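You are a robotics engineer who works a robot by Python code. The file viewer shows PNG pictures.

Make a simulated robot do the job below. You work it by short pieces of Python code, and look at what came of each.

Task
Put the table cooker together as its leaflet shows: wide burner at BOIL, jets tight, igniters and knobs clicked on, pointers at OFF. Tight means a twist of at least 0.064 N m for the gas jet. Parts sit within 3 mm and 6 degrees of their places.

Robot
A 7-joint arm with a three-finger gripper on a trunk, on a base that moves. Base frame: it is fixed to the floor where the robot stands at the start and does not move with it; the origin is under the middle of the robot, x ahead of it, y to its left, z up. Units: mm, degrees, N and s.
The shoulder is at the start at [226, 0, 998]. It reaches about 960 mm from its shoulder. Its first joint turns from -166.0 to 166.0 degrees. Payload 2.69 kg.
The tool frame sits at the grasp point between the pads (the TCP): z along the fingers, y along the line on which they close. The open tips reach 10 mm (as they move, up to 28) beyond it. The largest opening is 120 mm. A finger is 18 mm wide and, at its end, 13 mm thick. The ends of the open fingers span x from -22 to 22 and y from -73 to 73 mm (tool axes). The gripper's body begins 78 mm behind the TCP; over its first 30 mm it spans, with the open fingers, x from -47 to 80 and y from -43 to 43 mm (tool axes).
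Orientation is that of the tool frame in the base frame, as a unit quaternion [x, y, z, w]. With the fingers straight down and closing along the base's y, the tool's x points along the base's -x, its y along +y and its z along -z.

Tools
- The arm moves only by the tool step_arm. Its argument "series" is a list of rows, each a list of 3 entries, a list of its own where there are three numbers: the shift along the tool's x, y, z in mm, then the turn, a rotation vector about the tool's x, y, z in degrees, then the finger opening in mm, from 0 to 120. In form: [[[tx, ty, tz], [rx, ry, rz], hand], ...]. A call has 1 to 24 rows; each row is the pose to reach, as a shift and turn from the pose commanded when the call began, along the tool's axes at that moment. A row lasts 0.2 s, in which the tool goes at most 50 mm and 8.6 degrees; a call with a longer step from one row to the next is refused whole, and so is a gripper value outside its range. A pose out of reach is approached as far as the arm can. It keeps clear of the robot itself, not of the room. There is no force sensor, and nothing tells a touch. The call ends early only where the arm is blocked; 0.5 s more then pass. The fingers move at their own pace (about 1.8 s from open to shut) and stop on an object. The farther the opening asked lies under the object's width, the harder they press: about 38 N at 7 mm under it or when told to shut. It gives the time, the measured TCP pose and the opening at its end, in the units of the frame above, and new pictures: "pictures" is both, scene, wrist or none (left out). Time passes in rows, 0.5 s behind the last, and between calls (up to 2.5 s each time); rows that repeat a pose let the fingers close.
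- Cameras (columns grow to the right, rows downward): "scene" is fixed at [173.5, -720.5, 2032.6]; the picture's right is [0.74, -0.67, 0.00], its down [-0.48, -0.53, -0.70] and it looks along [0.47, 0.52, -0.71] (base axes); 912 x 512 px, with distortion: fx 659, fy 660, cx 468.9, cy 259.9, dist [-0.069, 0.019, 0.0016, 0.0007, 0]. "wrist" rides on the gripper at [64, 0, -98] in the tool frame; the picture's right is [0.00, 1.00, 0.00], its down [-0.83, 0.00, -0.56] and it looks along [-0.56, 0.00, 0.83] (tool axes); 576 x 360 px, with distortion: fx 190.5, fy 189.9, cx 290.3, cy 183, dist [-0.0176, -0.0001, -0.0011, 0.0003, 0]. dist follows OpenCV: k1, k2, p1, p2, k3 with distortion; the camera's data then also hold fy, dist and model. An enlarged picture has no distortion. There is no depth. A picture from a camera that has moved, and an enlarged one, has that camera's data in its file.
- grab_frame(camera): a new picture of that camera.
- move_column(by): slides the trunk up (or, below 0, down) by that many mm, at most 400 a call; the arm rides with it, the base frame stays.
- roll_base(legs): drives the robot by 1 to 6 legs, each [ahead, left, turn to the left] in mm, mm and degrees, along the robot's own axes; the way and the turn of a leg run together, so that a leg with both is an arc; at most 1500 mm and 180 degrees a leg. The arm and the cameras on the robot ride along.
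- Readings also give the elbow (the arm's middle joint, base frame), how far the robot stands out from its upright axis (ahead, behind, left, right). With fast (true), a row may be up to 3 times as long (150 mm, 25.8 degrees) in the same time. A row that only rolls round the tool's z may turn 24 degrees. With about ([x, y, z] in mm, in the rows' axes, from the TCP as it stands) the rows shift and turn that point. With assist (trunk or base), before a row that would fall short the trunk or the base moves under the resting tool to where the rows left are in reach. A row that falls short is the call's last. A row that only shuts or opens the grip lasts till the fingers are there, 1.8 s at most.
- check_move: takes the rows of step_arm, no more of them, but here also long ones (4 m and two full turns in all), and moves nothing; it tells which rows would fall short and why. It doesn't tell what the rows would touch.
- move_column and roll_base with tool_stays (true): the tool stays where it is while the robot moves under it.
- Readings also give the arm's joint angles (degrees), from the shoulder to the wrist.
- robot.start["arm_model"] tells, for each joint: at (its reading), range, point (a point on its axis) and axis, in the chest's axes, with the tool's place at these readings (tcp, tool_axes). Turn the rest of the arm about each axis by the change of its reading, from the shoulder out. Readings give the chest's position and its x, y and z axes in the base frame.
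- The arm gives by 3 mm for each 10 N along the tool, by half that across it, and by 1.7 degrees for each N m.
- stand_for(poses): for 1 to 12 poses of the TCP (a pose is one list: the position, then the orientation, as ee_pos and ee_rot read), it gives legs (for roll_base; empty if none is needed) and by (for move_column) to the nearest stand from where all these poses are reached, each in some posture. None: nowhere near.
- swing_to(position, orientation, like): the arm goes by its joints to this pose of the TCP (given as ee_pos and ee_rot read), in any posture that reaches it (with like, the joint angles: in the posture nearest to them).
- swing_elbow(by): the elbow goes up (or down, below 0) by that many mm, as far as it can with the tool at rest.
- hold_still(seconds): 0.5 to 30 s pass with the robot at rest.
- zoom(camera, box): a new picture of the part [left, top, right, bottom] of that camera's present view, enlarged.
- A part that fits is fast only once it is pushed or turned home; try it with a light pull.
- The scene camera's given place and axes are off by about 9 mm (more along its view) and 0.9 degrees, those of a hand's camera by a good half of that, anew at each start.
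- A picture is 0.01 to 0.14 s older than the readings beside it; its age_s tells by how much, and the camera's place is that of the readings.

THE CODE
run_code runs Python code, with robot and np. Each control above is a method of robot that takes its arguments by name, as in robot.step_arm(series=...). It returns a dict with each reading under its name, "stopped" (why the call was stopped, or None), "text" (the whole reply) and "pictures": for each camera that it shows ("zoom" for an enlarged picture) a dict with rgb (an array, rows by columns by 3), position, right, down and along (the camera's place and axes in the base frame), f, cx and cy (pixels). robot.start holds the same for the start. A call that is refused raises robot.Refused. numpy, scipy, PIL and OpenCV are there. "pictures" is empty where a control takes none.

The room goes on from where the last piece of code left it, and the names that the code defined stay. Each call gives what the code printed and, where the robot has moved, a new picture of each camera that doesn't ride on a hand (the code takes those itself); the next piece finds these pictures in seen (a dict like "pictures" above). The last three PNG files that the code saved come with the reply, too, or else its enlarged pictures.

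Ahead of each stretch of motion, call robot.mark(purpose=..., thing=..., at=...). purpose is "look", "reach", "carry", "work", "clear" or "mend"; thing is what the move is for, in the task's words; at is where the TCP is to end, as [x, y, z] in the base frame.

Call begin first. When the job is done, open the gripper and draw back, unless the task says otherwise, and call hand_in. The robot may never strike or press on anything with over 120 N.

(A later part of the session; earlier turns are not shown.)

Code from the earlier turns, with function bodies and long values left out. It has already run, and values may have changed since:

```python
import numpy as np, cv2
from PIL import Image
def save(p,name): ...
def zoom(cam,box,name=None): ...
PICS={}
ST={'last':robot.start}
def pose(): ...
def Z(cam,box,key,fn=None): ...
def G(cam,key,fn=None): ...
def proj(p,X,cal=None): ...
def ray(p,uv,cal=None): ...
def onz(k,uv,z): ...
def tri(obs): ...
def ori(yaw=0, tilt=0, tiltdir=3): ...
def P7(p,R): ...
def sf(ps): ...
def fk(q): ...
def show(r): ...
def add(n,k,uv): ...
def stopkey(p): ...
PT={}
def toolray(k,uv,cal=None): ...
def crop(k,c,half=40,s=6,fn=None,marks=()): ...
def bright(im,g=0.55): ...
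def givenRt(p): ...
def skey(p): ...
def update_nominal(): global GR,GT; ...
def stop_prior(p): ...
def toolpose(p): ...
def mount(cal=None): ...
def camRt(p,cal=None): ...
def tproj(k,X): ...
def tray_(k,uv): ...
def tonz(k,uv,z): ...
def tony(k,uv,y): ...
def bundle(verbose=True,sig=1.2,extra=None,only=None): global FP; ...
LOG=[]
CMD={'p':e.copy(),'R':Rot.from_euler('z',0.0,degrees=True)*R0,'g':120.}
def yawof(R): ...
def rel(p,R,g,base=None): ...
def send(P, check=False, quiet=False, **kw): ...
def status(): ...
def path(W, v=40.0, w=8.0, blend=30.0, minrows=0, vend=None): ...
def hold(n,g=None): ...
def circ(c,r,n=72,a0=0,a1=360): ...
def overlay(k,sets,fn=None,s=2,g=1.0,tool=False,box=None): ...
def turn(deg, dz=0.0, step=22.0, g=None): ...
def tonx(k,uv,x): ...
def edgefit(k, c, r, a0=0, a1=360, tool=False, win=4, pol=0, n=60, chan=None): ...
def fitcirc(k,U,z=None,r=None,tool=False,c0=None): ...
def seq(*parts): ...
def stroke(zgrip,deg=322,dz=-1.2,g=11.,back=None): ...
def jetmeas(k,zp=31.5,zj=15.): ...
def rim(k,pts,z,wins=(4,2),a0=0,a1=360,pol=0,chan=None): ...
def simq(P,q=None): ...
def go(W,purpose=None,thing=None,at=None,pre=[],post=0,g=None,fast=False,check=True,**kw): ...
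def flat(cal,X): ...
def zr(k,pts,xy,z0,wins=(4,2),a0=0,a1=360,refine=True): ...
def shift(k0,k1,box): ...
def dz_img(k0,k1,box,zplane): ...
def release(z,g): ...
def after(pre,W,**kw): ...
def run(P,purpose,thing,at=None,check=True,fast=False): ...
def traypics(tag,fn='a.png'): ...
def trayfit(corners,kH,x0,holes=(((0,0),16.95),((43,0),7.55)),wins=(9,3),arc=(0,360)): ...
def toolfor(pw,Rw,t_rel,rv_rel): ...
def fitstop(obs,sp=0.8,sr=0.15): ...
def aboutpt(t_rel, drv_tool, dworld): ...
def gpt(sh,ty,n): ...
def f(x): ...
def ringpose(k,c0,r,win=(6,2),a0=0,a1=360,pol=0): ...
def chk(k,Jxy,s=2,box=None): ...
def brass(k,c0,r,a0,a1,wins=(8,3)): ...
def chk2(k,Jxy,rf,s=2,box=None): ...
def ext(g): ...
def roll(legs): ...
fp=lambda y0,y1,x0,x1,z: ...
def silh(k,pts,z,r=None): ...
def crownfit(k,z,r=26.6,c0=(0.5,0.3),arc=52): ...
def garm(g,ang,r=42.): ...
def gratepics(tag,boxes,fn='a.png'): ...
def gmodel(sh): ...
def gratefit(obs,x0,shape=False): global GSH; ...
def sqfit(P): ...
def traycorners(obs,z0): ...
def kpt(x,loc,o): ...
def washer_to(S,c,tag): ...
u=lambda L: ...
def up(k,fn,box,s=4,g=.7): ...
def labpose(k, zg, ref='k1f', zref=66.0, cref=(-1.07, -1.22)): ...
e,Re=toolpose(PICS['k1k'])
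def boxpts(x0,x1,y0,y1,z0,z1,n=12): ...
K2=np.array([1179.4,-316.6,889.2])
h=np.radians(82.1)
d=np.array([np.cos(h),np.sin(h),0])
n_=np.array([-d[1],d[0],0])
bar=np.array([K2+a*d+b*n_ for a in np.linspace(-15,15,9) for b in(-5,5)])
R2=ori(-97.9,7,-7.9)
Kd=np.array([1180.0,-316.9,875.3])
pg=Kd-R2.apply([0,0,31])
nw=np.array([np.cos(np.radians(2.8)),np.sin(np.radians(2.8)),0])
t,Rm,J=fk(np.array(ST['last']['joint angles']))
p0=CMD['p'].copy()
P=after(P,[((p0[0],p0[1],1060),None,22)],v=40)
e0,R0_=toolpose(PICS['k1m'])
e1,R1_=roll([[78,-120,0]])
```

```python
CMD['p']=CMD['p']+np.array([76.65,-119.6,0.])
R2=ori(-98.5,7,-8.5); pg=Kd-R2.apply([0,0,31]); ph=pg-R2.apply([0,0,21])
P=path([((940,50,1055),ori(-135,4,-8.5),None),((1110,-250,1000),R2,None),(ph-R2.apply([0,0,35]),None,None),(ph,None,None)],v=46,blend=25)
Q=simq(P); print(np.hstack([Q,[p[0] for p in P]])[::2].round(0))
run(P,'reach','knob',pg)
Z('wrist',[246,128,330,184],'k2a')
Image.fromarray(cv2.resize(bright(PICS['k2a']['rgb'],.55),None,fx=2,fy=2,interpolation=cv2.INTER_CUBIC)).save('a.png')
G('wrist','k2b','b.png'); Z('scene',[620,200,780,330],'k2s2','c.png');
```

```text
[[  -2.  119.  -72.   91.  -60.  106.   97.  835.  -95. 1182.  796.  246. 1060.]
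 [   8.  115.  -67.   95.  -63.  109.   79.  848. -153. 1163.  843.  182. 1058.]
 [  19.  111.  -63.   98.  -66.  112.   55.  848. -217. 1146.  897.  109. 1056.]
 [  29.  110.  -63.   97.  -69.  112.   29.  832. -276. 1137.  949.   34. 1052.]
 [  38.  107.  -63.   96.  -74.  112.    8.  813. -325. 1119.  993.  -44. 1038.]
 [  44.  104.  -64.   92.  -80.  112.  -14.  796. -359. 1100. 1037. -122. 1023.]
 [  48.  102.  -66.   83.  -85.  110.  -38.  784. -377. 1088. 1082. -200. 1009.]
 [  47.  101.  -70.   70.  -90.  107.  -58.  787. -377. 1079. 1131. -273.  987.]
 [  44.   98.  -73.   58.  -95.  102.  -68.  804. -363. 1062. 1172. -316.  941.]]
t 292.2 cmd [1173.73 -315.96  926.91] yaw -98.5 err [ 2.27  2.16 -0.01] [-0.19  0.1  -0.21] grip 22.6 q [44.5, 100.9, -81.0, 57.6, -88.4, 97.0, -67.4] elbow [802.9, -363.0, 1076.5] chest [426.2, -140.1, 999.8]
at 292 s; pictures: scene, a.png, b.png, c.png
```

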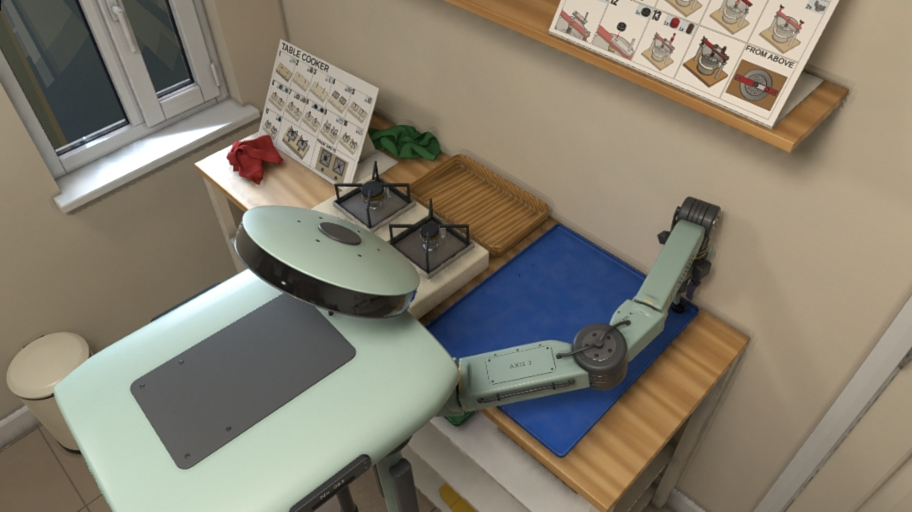

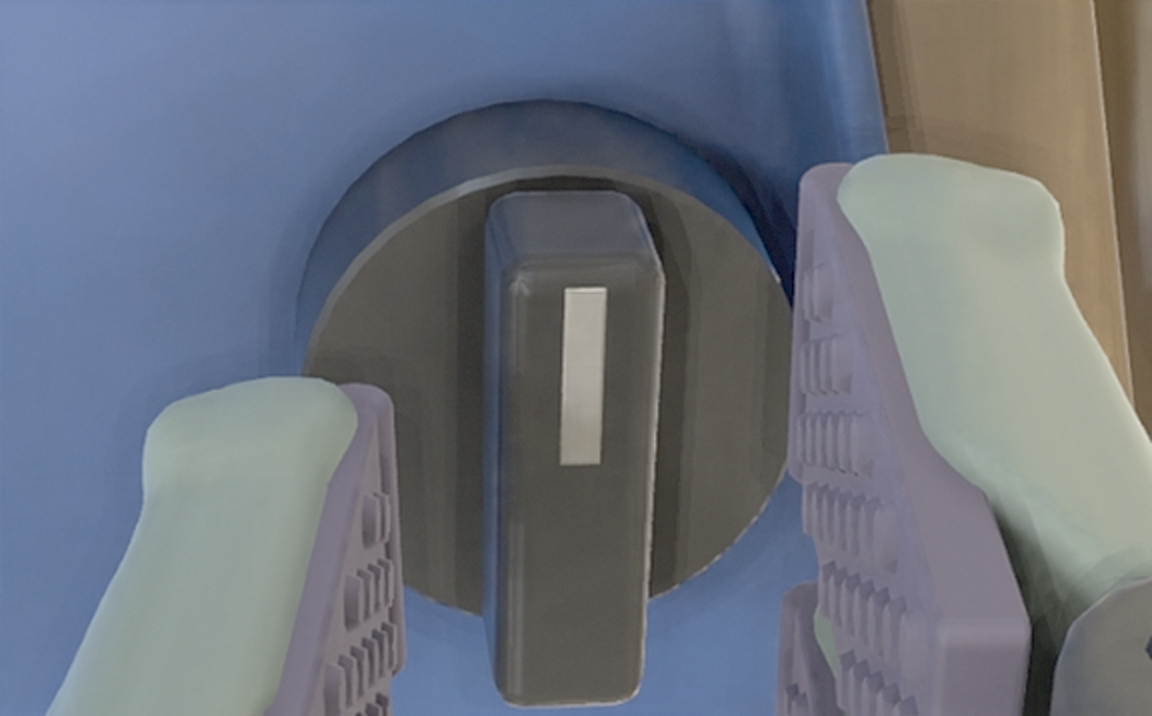

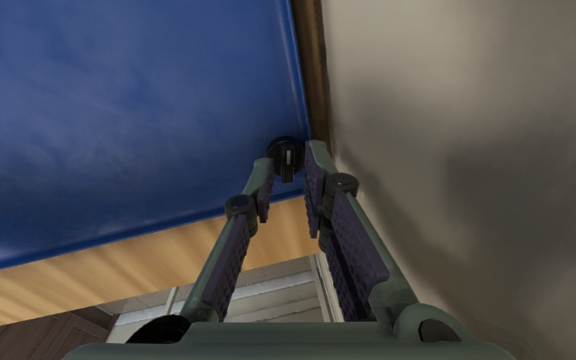

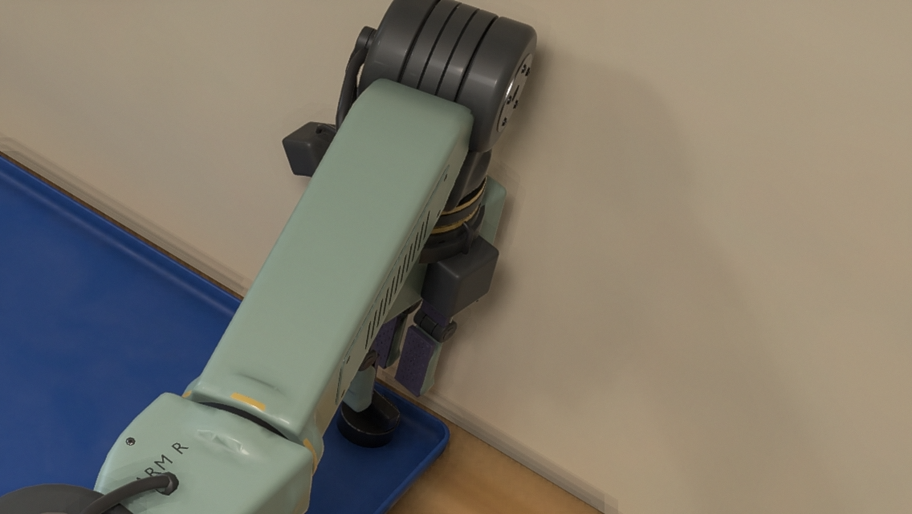

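```python
top=u([(560,164),(500,172),(450,190),(400,221),(360,260),(330,305),(308,355),(620,172),(680,193),(740,236),(780,280),(410,588),(450,607),(478,615),(660,596),(700,573),(745,532),(780,480)])
bot=u([(545,100),(480,108),(420,133),(360,180),(320,235),(620,112),(690,148),(735,190)])
e,Re=toolpose(PICS['k2a']); print(e)
print(fitcirc('k2a',top,z=875.3,c0=Kd)); ct=fitcirc('k2a',top,r=17,c0=Kd); print(ct); print(fitcirc('k2a',bot,z=863.3,r=17,c0=Kd))
M=onz('k2a',u([(565,288),(607,288),(560,464),(601,464)]),889.2); print(M.round(2))
dm=(M[0]+M[1]-M[2]-M[3])/2; print('heading',np.degrees(np.arctan2(dm[1],dm[0])),np.linalg.norm(dm))
cd=fitcirc('k2a',top,z=875.3,c0=Kd)[0]
print('disc top in tool',Re.inv().apply(cd-e),'bar top',Re.inv().apply(cd+[0,0,13.9]-e))
print(onz('k2a',u([(1094,5),(1128,370)]),860.), onz('k2a',u([(1135,5),(1150,150)]),860.))
```

```text
[1175.86 -313.4   926.28]
(array([1178.83, -318.04,  875.3 ]), np.float64(16.97628833149912), np.float64(0.05003467747518364))
(array([1178.83, -318.14,  875.1 ]), 17, np.float64(0.050126999808307815))
(array([1178.86, -318.  ,  863.3 ]), 17, np.float64(0.043078231096382424))
[[1180.26 -303.27  889.2 ]
 [1182.71 -303.78  889.2 ]
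 [1178.08 -314.78  889.2 ]
 [1180.58 -315.33  889.2 ]]
heading 79.40230870196953 11.734116059880726
disc top in tool [-4.   -2.51 51.06] bar top [-4.04 -0.84 37.26]
[[1220.99 -303.28  860.  ]
 [1222.58 -332.1   860.  ]] [[1223.9  -303.84  860.  ]
 [1224.71 -314.73  860.  ]]
at 292 s; pictures: none, as the robot has not moved
```

```python
R3=ori(-100.6,7,-10.6); es=cd-R3.apply([0,-1.0,30.8]); p=CMD['p']+es-e
P=path([(p-R3.apply([0,0,15]),R3,20),(p,None,17)],v=9,blend=2)
P+=[(P[-1][0],P[-1][1],2.0)]*4
run(P,None,None,check=False)
Z('wrist',[246,120,330,176],'k2c')
Image.fromarray(cv2.resize(bright(PICS['k2c']['rgb'],.55),None,fx=2,fy=2,interpolation=cv2.INTER_CUBIC)).save('a.png')
Z('scene',[650,275,722,325],'k2s3','c.png');
```

```text
t 294.6 cmd [1173.99 -320.09  906.62] yaw -100.6 err [ 2.01  2.69 -0.32] [-0.06  0.25  0.03] grip 10.5 q [45.2, 99.4, -81.9, 58.9, -89.1, 95.7, -65.3] elbow [797.1, -366.0, 1063.7] chest [426.0, -140.1, 999.9]
at 295 s; pictures: scene, a.png, c.png
```

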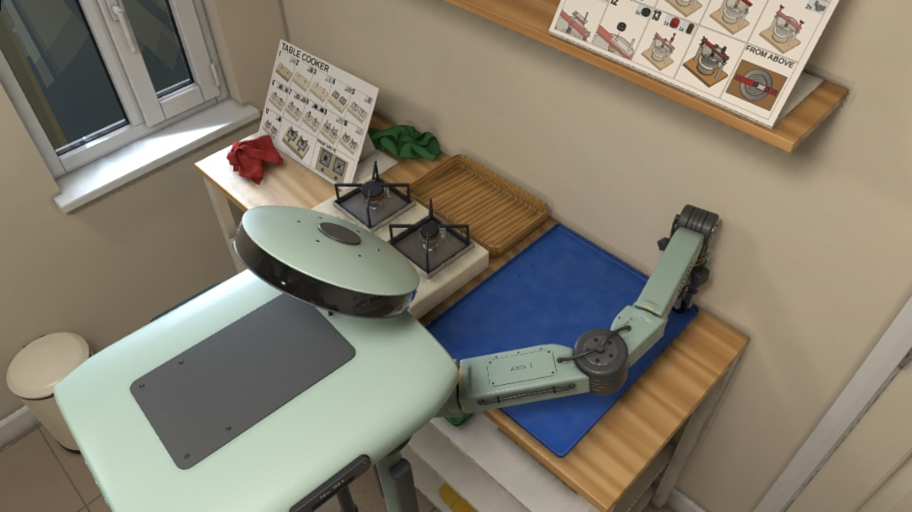

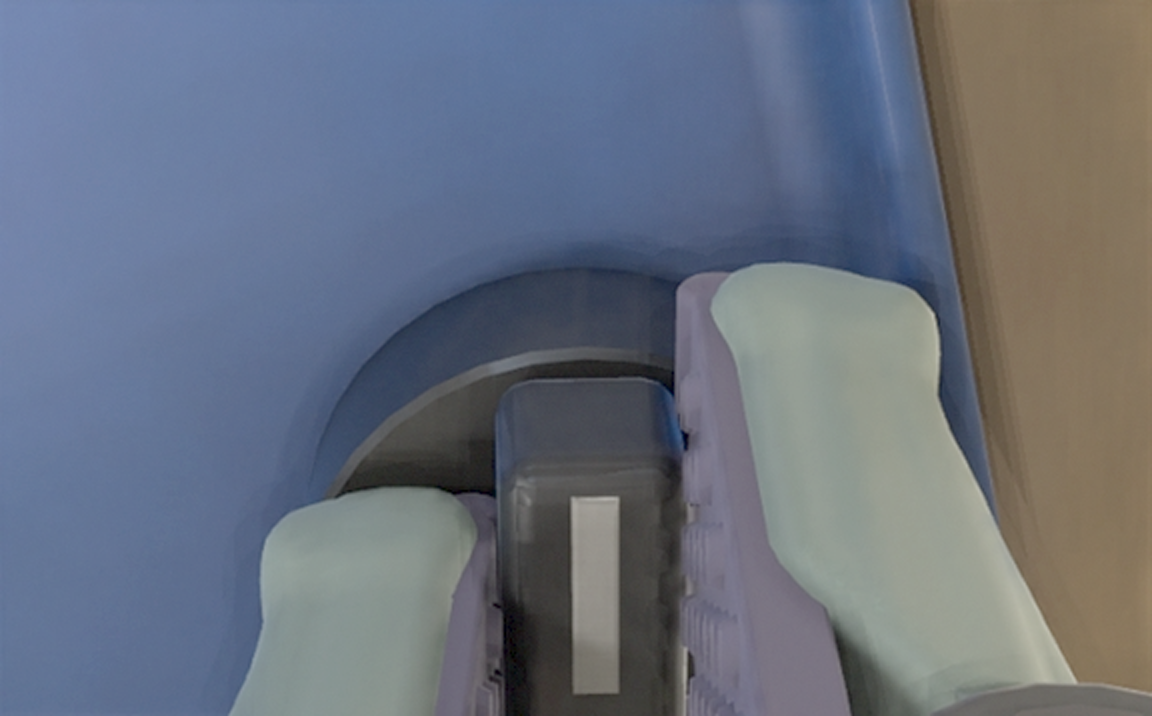

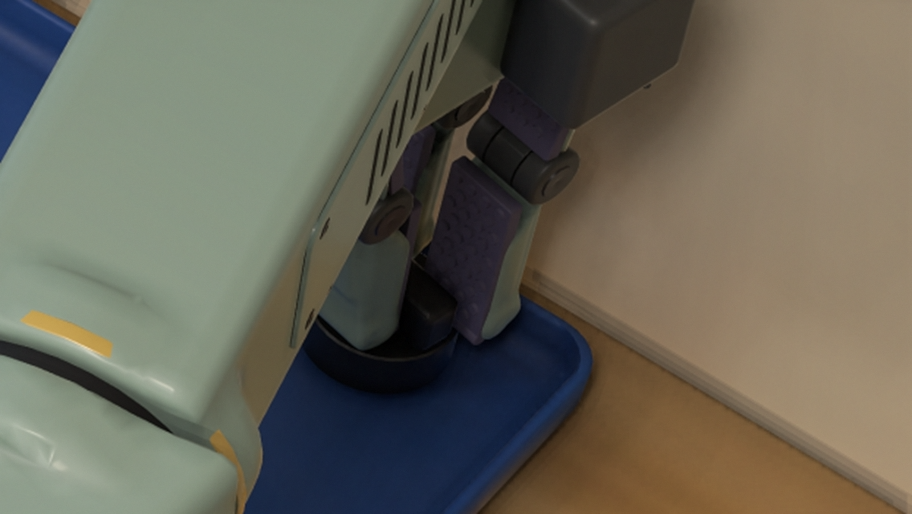

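```python
p0=CMD['p'].copy(); S=PT['shaftR']; t=np.array([S[0]-1.2,S[1]-0.5,992.])
P=path([(p0-R3.apply([0,0,55]),None,None),((1090,-260,1000),ori(-108,6,-10),None),((735,30,1020),ori(-170),None),((t[0],t[1],1020),ori(-177.2),None),(t,None,None)],v=46,blend=14)
Q=simq(P); print(np.hstack([Q,[p[0] for p in P]])[::2].round(0))
run(P,'carry','knob',[t[0],t[1],975])
Z('wrist',[246,120,330,176],'k2d'); Z('wrist',[246,85,330,141],'k2e')
Image.fromarray(cv2.resize(bright(PICS['k2d']['rgb'],.6),None,fx=2,fy=2,interpolation=cv2.INTER_CUBIC)).save('a.png')
Z('wrist',[190,70,390,195],'k2f','b.png')
print(labpose('k2e',67))
print('mark shift vs knob 1',shift('k1d','k2d',(270,235,320,350)))
```

```text
[[  46.  100.  -81.   59.  -88.   97.  -65.  796. -370. 1071. 1172. -320.  921.]
 [  49.  105.  -77.   67.  -84.  101.  -57.  778. -380. 1099. 1138. -296.  976.]
 [  55.  107.  -73.   85.  -78.  104.  -35.  747. -402. 1116. 1069. -243. 1001.]
 [  59.  110.  -70.  100.  -71.  103.  -10.  725. -412. 1132.  999. -186. 1005.]
 [  61.  114.  -66.  112.  -62.  100.   15.  711. -408. 1158.  929. -129. 1009.]
 [  61.  120.  -62.  121.  -52.   95.   37.  700. -391. 1195.  859.  -72. 1013.]
 [  54.  121.  -56.  127.  -46.   95.   65.  725. -365. 1202.  789.  -14. 1017.]
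 [  38.  121.  -55.  128.  -45.   94.   92.  777. -303. 1203.  733.   52. 1020.]
 [  18.  121.  -63.  118.  -50.   95.  106.  822. -202. 1199.  724.  142. 1020.]
 [  13.  120.  -68.  118.  -54.   92.  109.  830. -177. 1193.  722.  166.  992.]]
t 298.8 cmd [721.67 166.44 992.  ] yaw -177.2 err [1.63 5.26 0.9 ] [-0.11 -0.    0.18] grip 9.9 q [10.1, 114.9, -66.6, 117.9, -57.0, 97.0, 112.1] elbow [848.4, -163.1, 1166.5] chest [424.9, -139.1, 1000.7]
(array([-0.45,  2.62, 67.85,  0.22]), 0.005)
mark shift vs knob 1 (array([3.01, 2.21], dtype=float32), 0.9637700915336609)
at 299 s; pictures: scene, a.png, b.png
```

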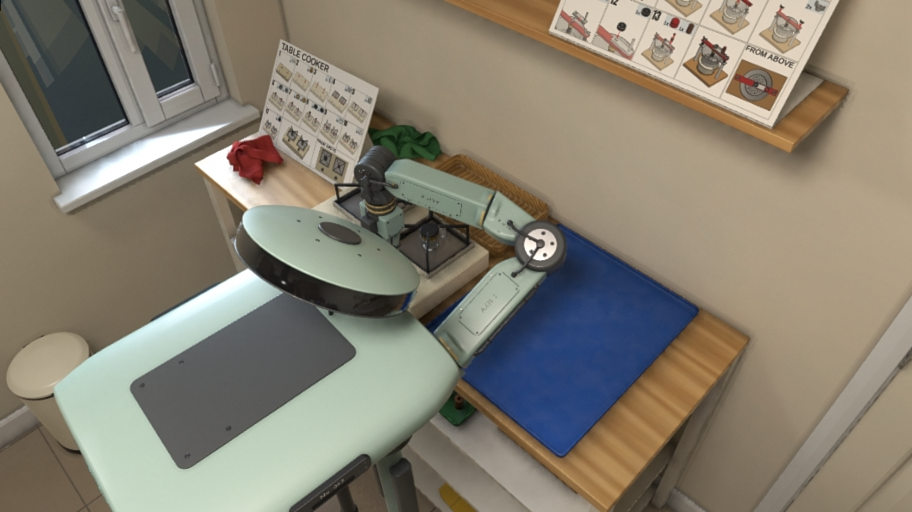

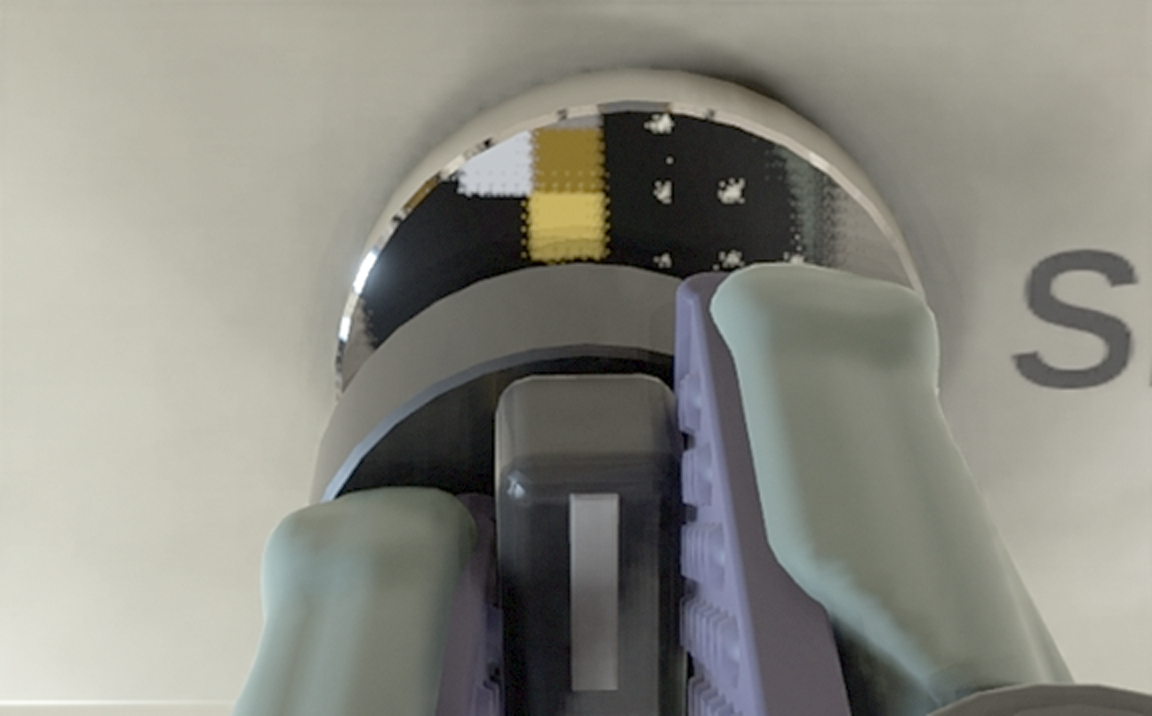

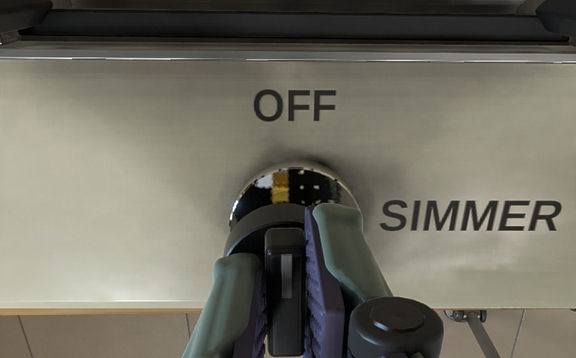

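```python
fa=up('k1d','a.png',(150,115,350,265),6,.6); fb=up('k2d','b.png',(150,115,350,265),6,.6)
for k in ('k1d','k2d'):
    U=edgefit(k,np.array([0.4,-0.2,41.2]),17,-60,12,tool=True,win=7,n=50); 
    V=edgefit(k,np.array([0.4,-0.2,29.7]),16.5,-58,10,tool=True,win=5,n=50,pol=1)
    print(k,len(U),fitcirc(k,U,z=41.2,r=17,tool=True,c0=[0,0]),len(V),fitcirc(k,V,z=29.2,r=16.4,tool=True,c0=[0,0]))
print(tonz('k2d',u([(571,494),(618,494),(573,690),(616,690)]),15).round(2))
```

```text
k1d 49 (array([ 0.5 , -0.14, 41.2 ]), 17, np.float64(0.055786756078536115)) 50 (array([ 0.45, -0.06, 29.2 ]), 16.4, np.float64(0.10021487887719793))
k2d 50 (array([ 0.14, -0.6 , 41.2 ]), 17, np.float64(0.03579674568631752)) 40 (array([ 0.7 ,  0.23, 29.2 ]), 16.4, np.float64(0.08098982166501045))
[[14.88 -1.1  15.  ]
 [14.88  1.28 15.  ]
 [ 3.35 -1.08 15.  ]
 [ 3.34  1.21 15.  ]]
at 299 s; pictures: a.png, b.png
```

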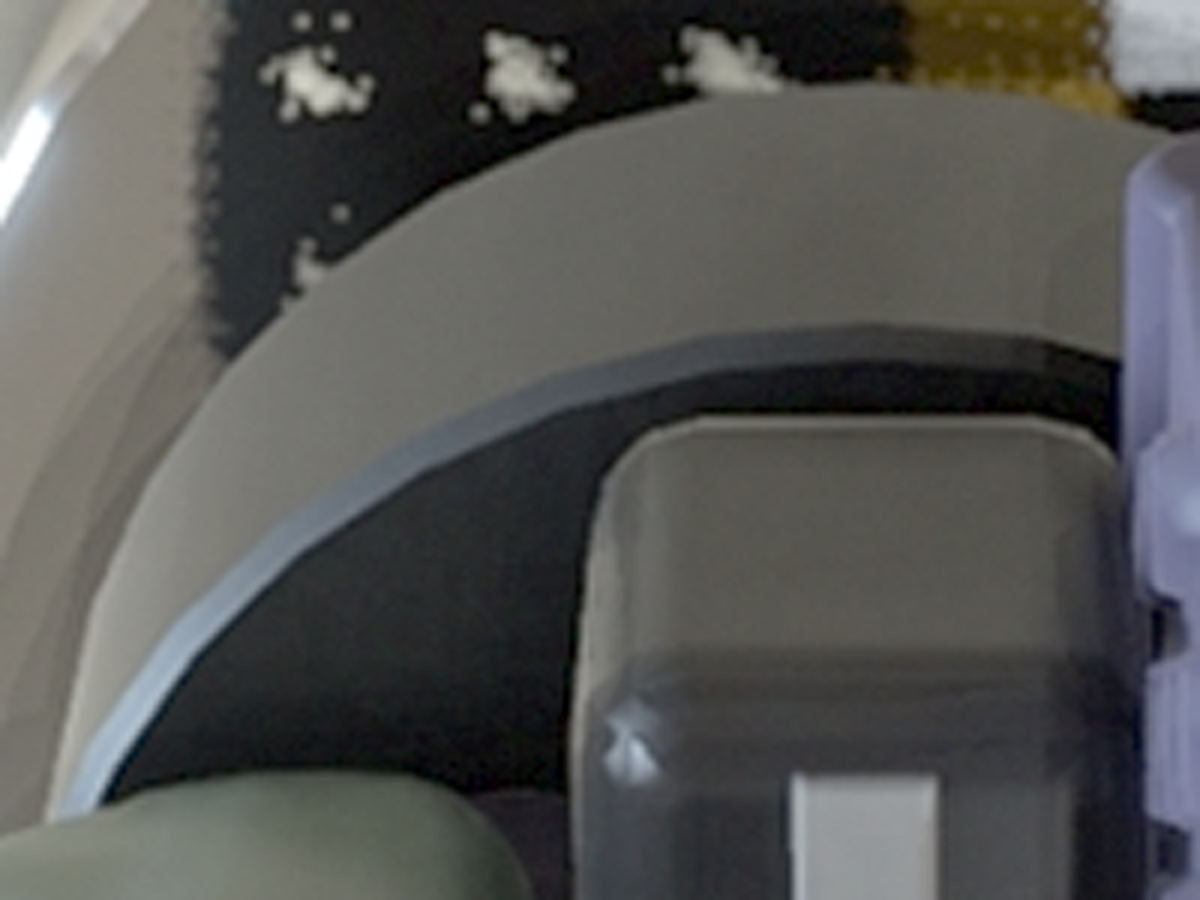

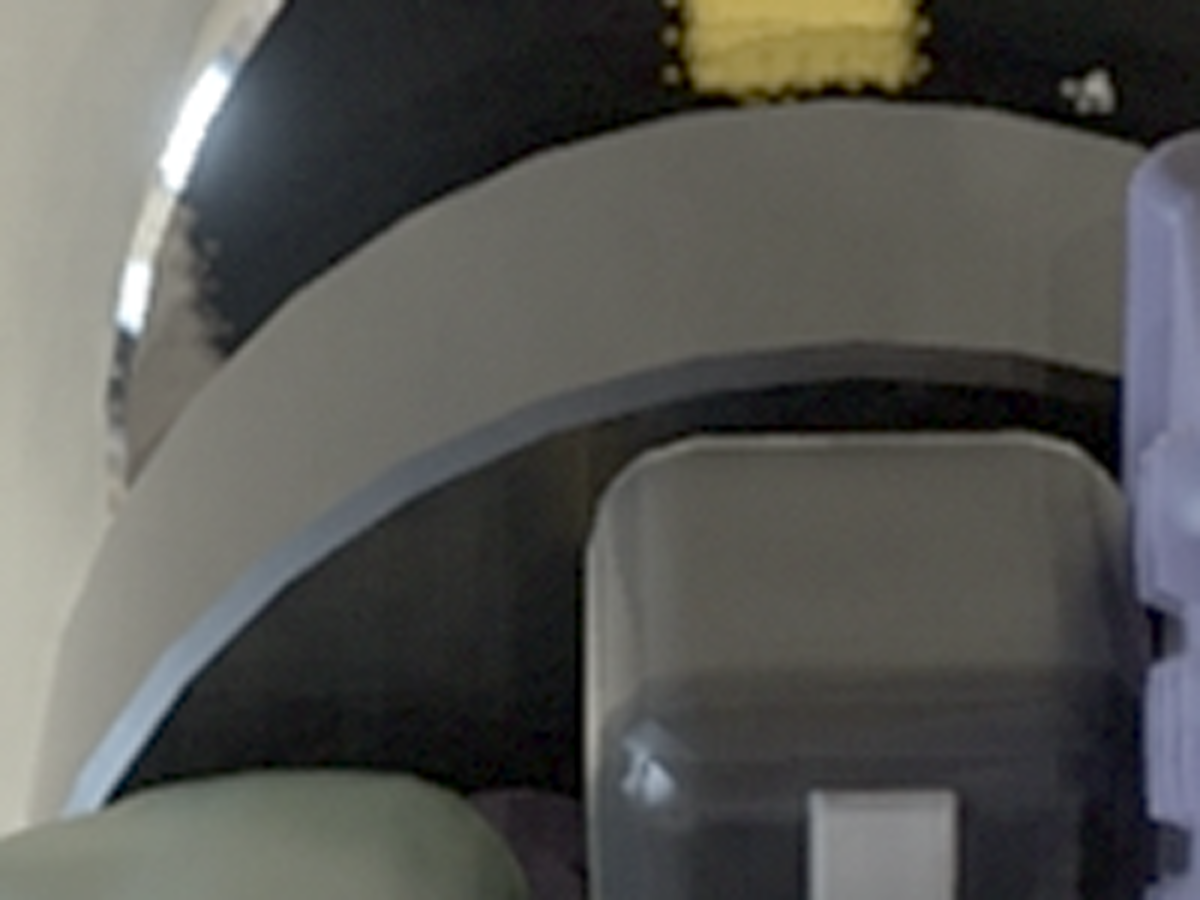

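```python
p,R=aboutpt(np.array([0.1,-0.55,41.]),np.array([-1.5,0,0]),CMD['R'].apply([-0.39,2.97,0]))
P=path([(p+[0,0,-3],R,None),(p+[0,0,-10.5],None,None)],v=4,blend=1)
run(P,None,None,check=False)
Z('wrist',[246,85,330,141],'k2g'); Z('wrist',[246,120,330,176],'k2h')
Image.fromarray(cv2.resize(bright(PICS['k2h']['rgb'],.6),None,fx=2,fy=2,interpolation=cv2.INTER_CUBIC)).save('a.png')
print(labpose('k2g',57),'free would be',67.85-10.5)
print('knob in hand',shift('k2d','k2h',(250,170,330,350)))
```

```text
t 299.8 cmd [721.38 164.52 981.5 ] yaw -177.2 err [2.02 2.58 0.1 ] [-0.1  -0.08  0.29] grip 9.9 q [9.9, 114.8, -68.1, 118.7, -57.3, 96.9, 112.3] elbow [848.5, -163.8, 1162.4] chest [424.9, -139.0, 1000.7]
(array([-0.43, -1.44, 56.92, -0.11]), 0.015) free would be 57.349999999999994
knob in hand (array([-0.09,  0.  ], dtype=float32), 0.9840716123580933)
at 300 s; pictures: scene, a.png
```

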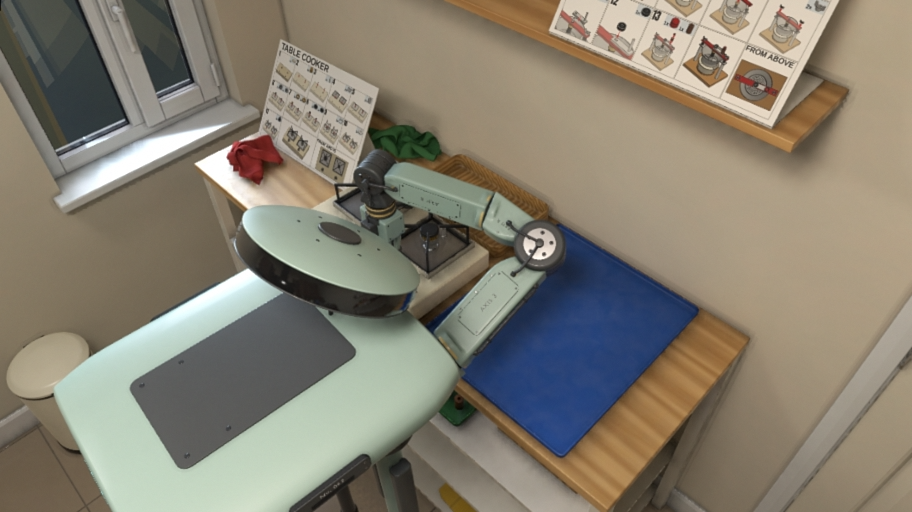

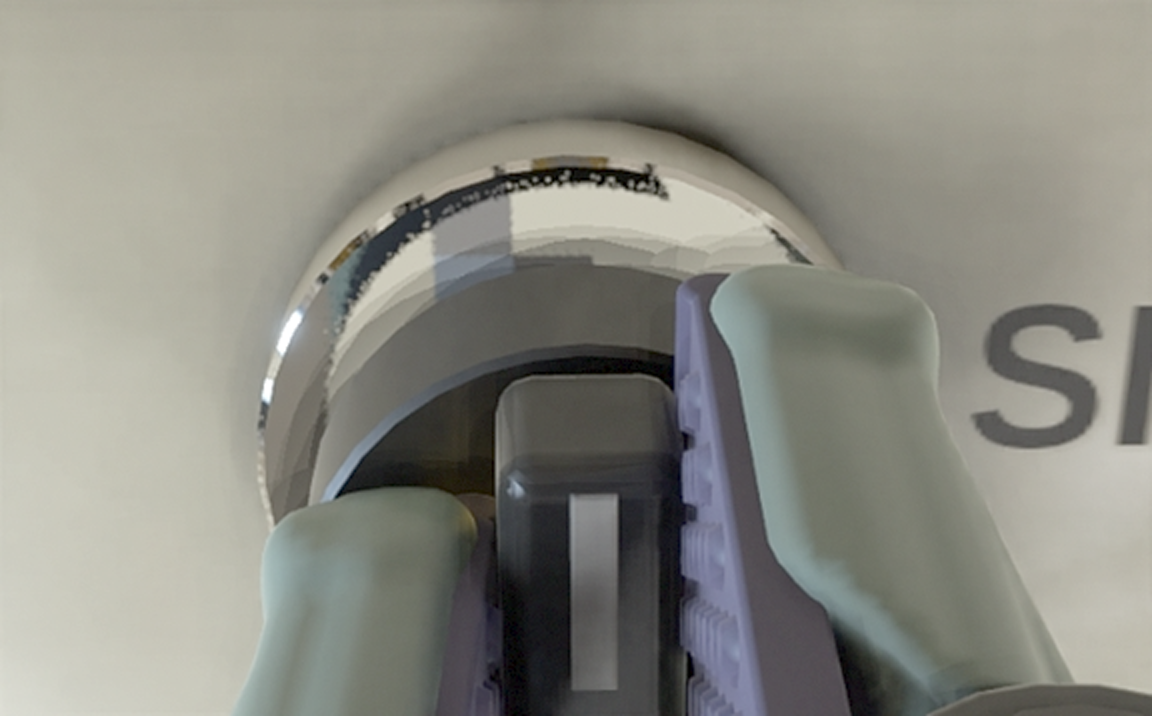

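```python
p=CMD['p']+CMD['R'].apply([-0.3,-0.55,0]); z0=CMD['p'][2]
P=path([(p+[0,0,-2],None,None),(p+[0,0,-12.3],None,None)],v=4,blend=1)
run(P,'work','knob',check=False)
Z('wrist',[246,85,330,141],'k2i'); Z('wrist',[246,120,330,176],'k2j')
lp,_=labpose('k2i',49); print(lp,'free would be',56.92-12.3)
print('knob in hand',shift('k2d','k2j',(250,170,330,350)))
zn=z0-(56.92-lp[2]); print('neutral',zn)
if lp[2]<50:
    p=CMD['p'].copy(); p[2]=zn+2.1
    run(path([(p,None,None)],v=3),'work','knob',check=False)
    Z('wrist',[246,85,330,141],'k2k'); Z('wrist',[246,120,330,176],'k2l')
    print(labpose('k2k',50),'free would be',lp[2]+2.1); print('knob in hand',shift('k2d','k2l',(250,170,330,350)))
    Image.fromarray(cv2.resize(bright(PICS['k2l']['rgb'],.6),None,fx=2,fy=2,interpolation=cv2.INTER_CUBIC)).save('a.png')
```

```text
t 300.8 cmd [721.05 165.06 969.19] yaw -177.2 err [2.95 2.64 5.21] [0.24 0.04 0.18] grip 9.9 q [9.8, 114.3, -69.0, 119.3, -58.0, 96.0, 112.4] elbow [845.6, -163.6, 1162.2] chest [424.6, -139.3, 1001.1]
[-0.34 -0.55 49.78 -0.08] free would be 44.620000000000005
knob in hand (array([-0.73, -0.01], dtype=float32), 0.9725167751312256)
neutral 974.3603476455677
t 301.6 cmd [721.05 165.06 976.46] yaw -177.2 err [ 2.95  2.64 -2.06] [0.24 0.04 0.18] grip 9.9 q [10.0, 114.5, -68.8, 119.4, -57.9, 96.0, 112.4] elbow [850.2, -163.7, 1161.3] chest [425.2, -138.7, 1000.4]
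(array([-0.34, -0.53, 49.79, -0.05]), 0.014) free would be 51.88
knob in hand (array([-0.77, -0.02], dtype=float32), 0.9714948534965515)
at 302 s; pictures: scene, a.png
```

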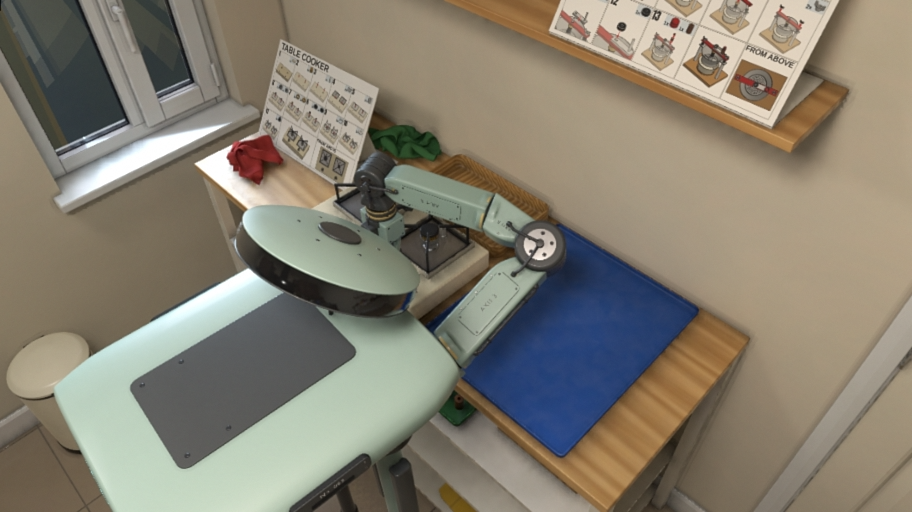

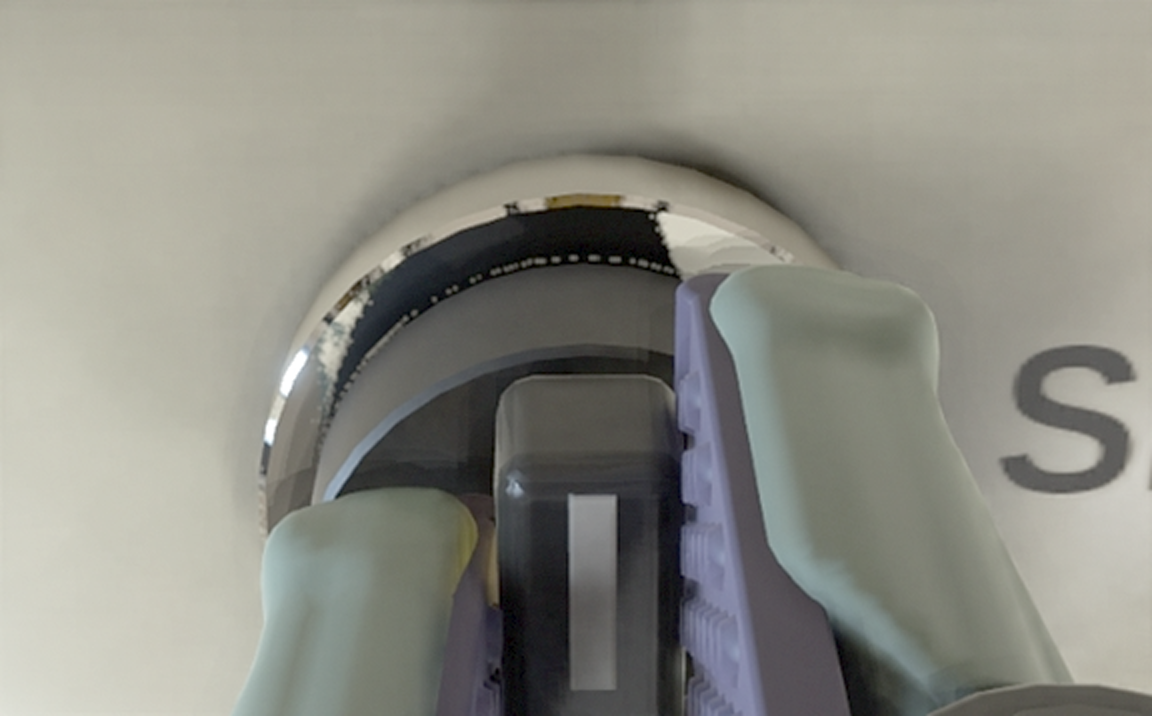

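```python
p0=CMD['p'].copy()
P=release(974.4,24); P=after(P,[((p0[0],p0[1],1010),None,30),((p0[0]-5,p0[1]+30,1130),ori(-177.2),80)],v=40,blend=15)
P+=[P[-1]]*2
run(P,'clear','knob')
G('wrist','fin'); Image.fromarray(cv2.resize(bright(PICS['fin']['rgb'],.8),None,fx=2,fy=2,interpolation=cv2.INTER_CUBIC)).save('a.png')
uv=proj(PICS['fin'],np.array([735,167,945.])); print(uv)
Z('wrist',[uv[0]-42,uv[1]-28,uv[0]+42,uv[1]+28],'fin2')
Image.fromarray(cv2.resize(bright(PICS['fin2']['rgb'],.7),None,fx=2,fy=2,interpolation=cv2.INTER_CUBIC)).save('b.png')
Z('scene',[300,150,500,290],'fin3','c.png');
```

```text
t 304.1 cmd [ 716.05  195.06 1130.  ] yaw -177.2 err [2.25 0.64 0.6 ] [0.   0.   0.18] grip 80.0 q [1.0, 122.7, -58.6, 96.3, -50.8, 112.1, 109.6] elbow [817.0, -115.0, 1209.6] chest [424.8, -139.3, 1000.0]
[310.74 104.04]
at 304 s; pictures: scene, a.png, b.png, c.png
```

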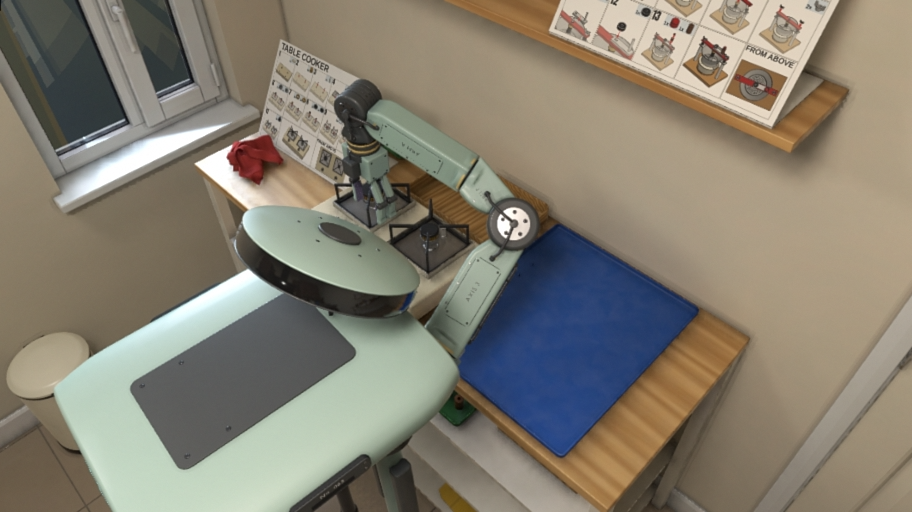

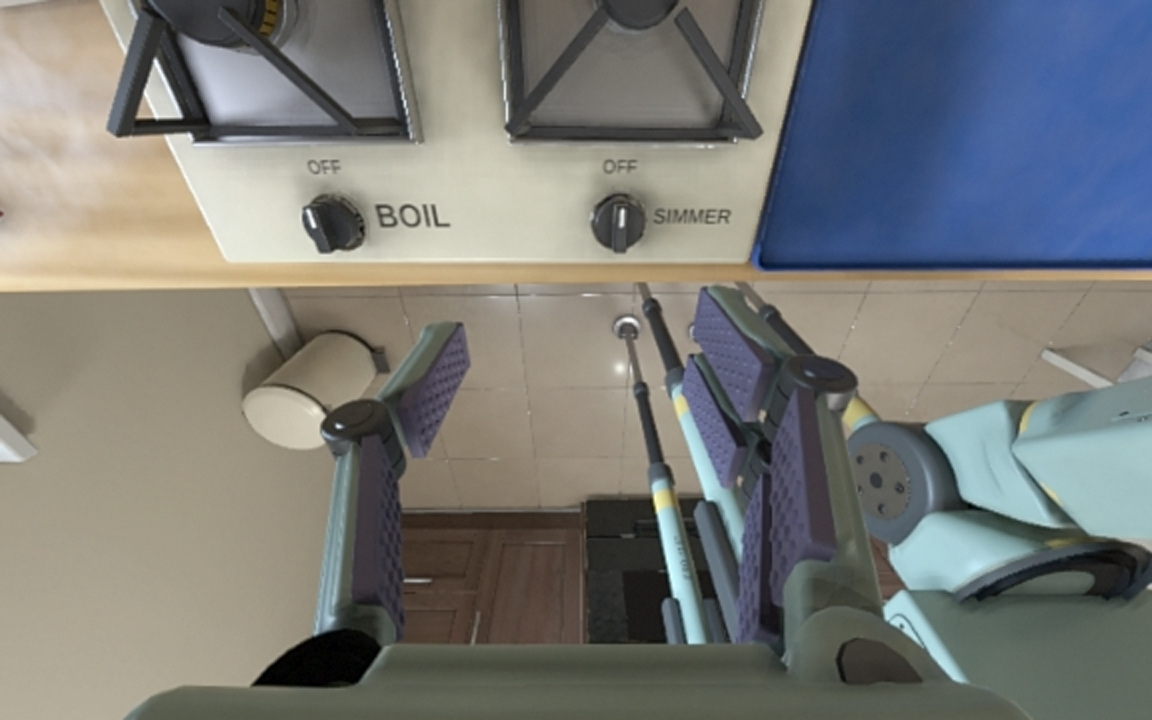

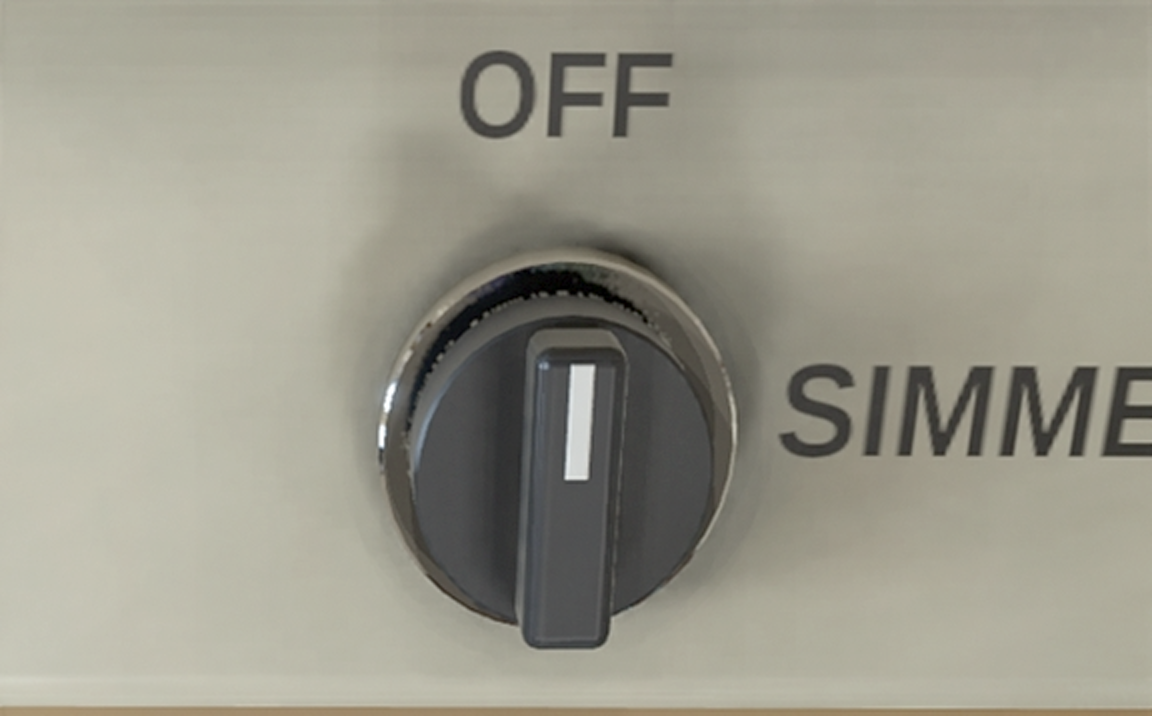

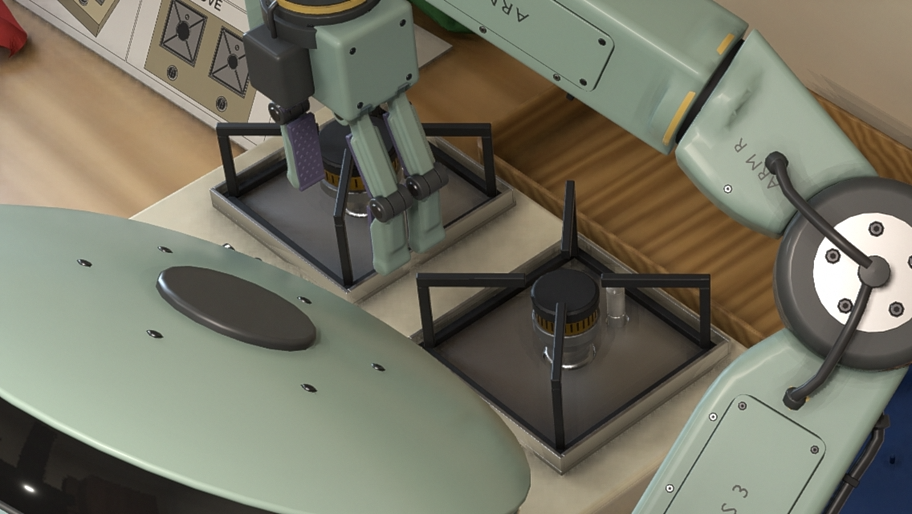

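```python
def hd(k,P4,z):
    M=onz(k,u(P4),z); d=(M[0]+M[1]-M[2]-M[3]); return round(float(np.degrees(np.arctan2(d[1],d[0]))),1)
print('SIMMER pointer',hd('fin2',[(571,365),(595,365),(565,480),(588,480)],959.2),'bar',hd('fin2',[(539,365),(629,365),(522,635),(609,635)],958.2))
E=onz('fin2',u([(20,706),(1130,709)]),922.); d=E[0]-E[1]; print('cooker heading',np.degrees(np.arctan2(d[1],d[0]))-90)
print('BOIL pointer',hd('k1m',[(589,317),(621,317),(591,460),(621,460)],959.2))
G('scene','send'); a=robot.start['pictures']['scene']['rgb']; b=PICS['send']['rgb']
Image.fromarray(np.vstack([a,b])).save('a.png')
```

```text
SIMMER pointer 3.0 bar 2.3
cooker heading 2.7292537513234976
BOIL pointer 3.2
at 304 s; pictures: a.png
```

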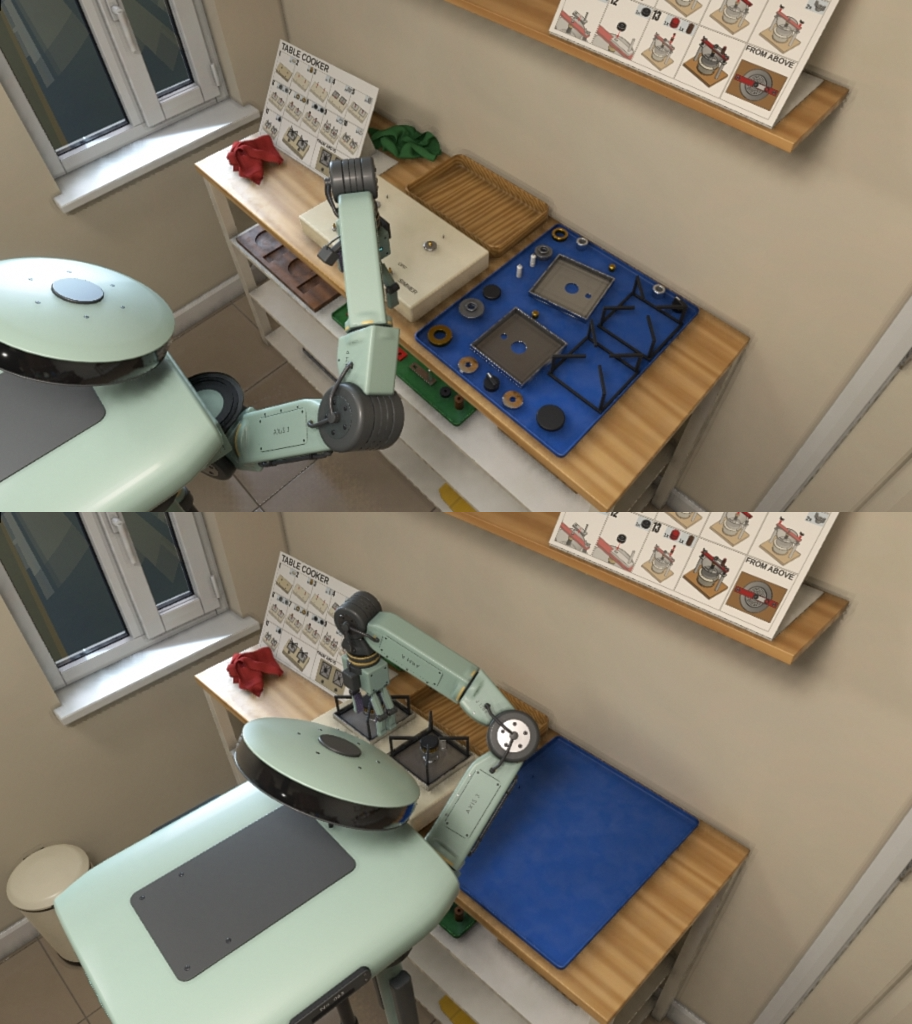

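Request:
hand_in()

```text
Handed in.
```

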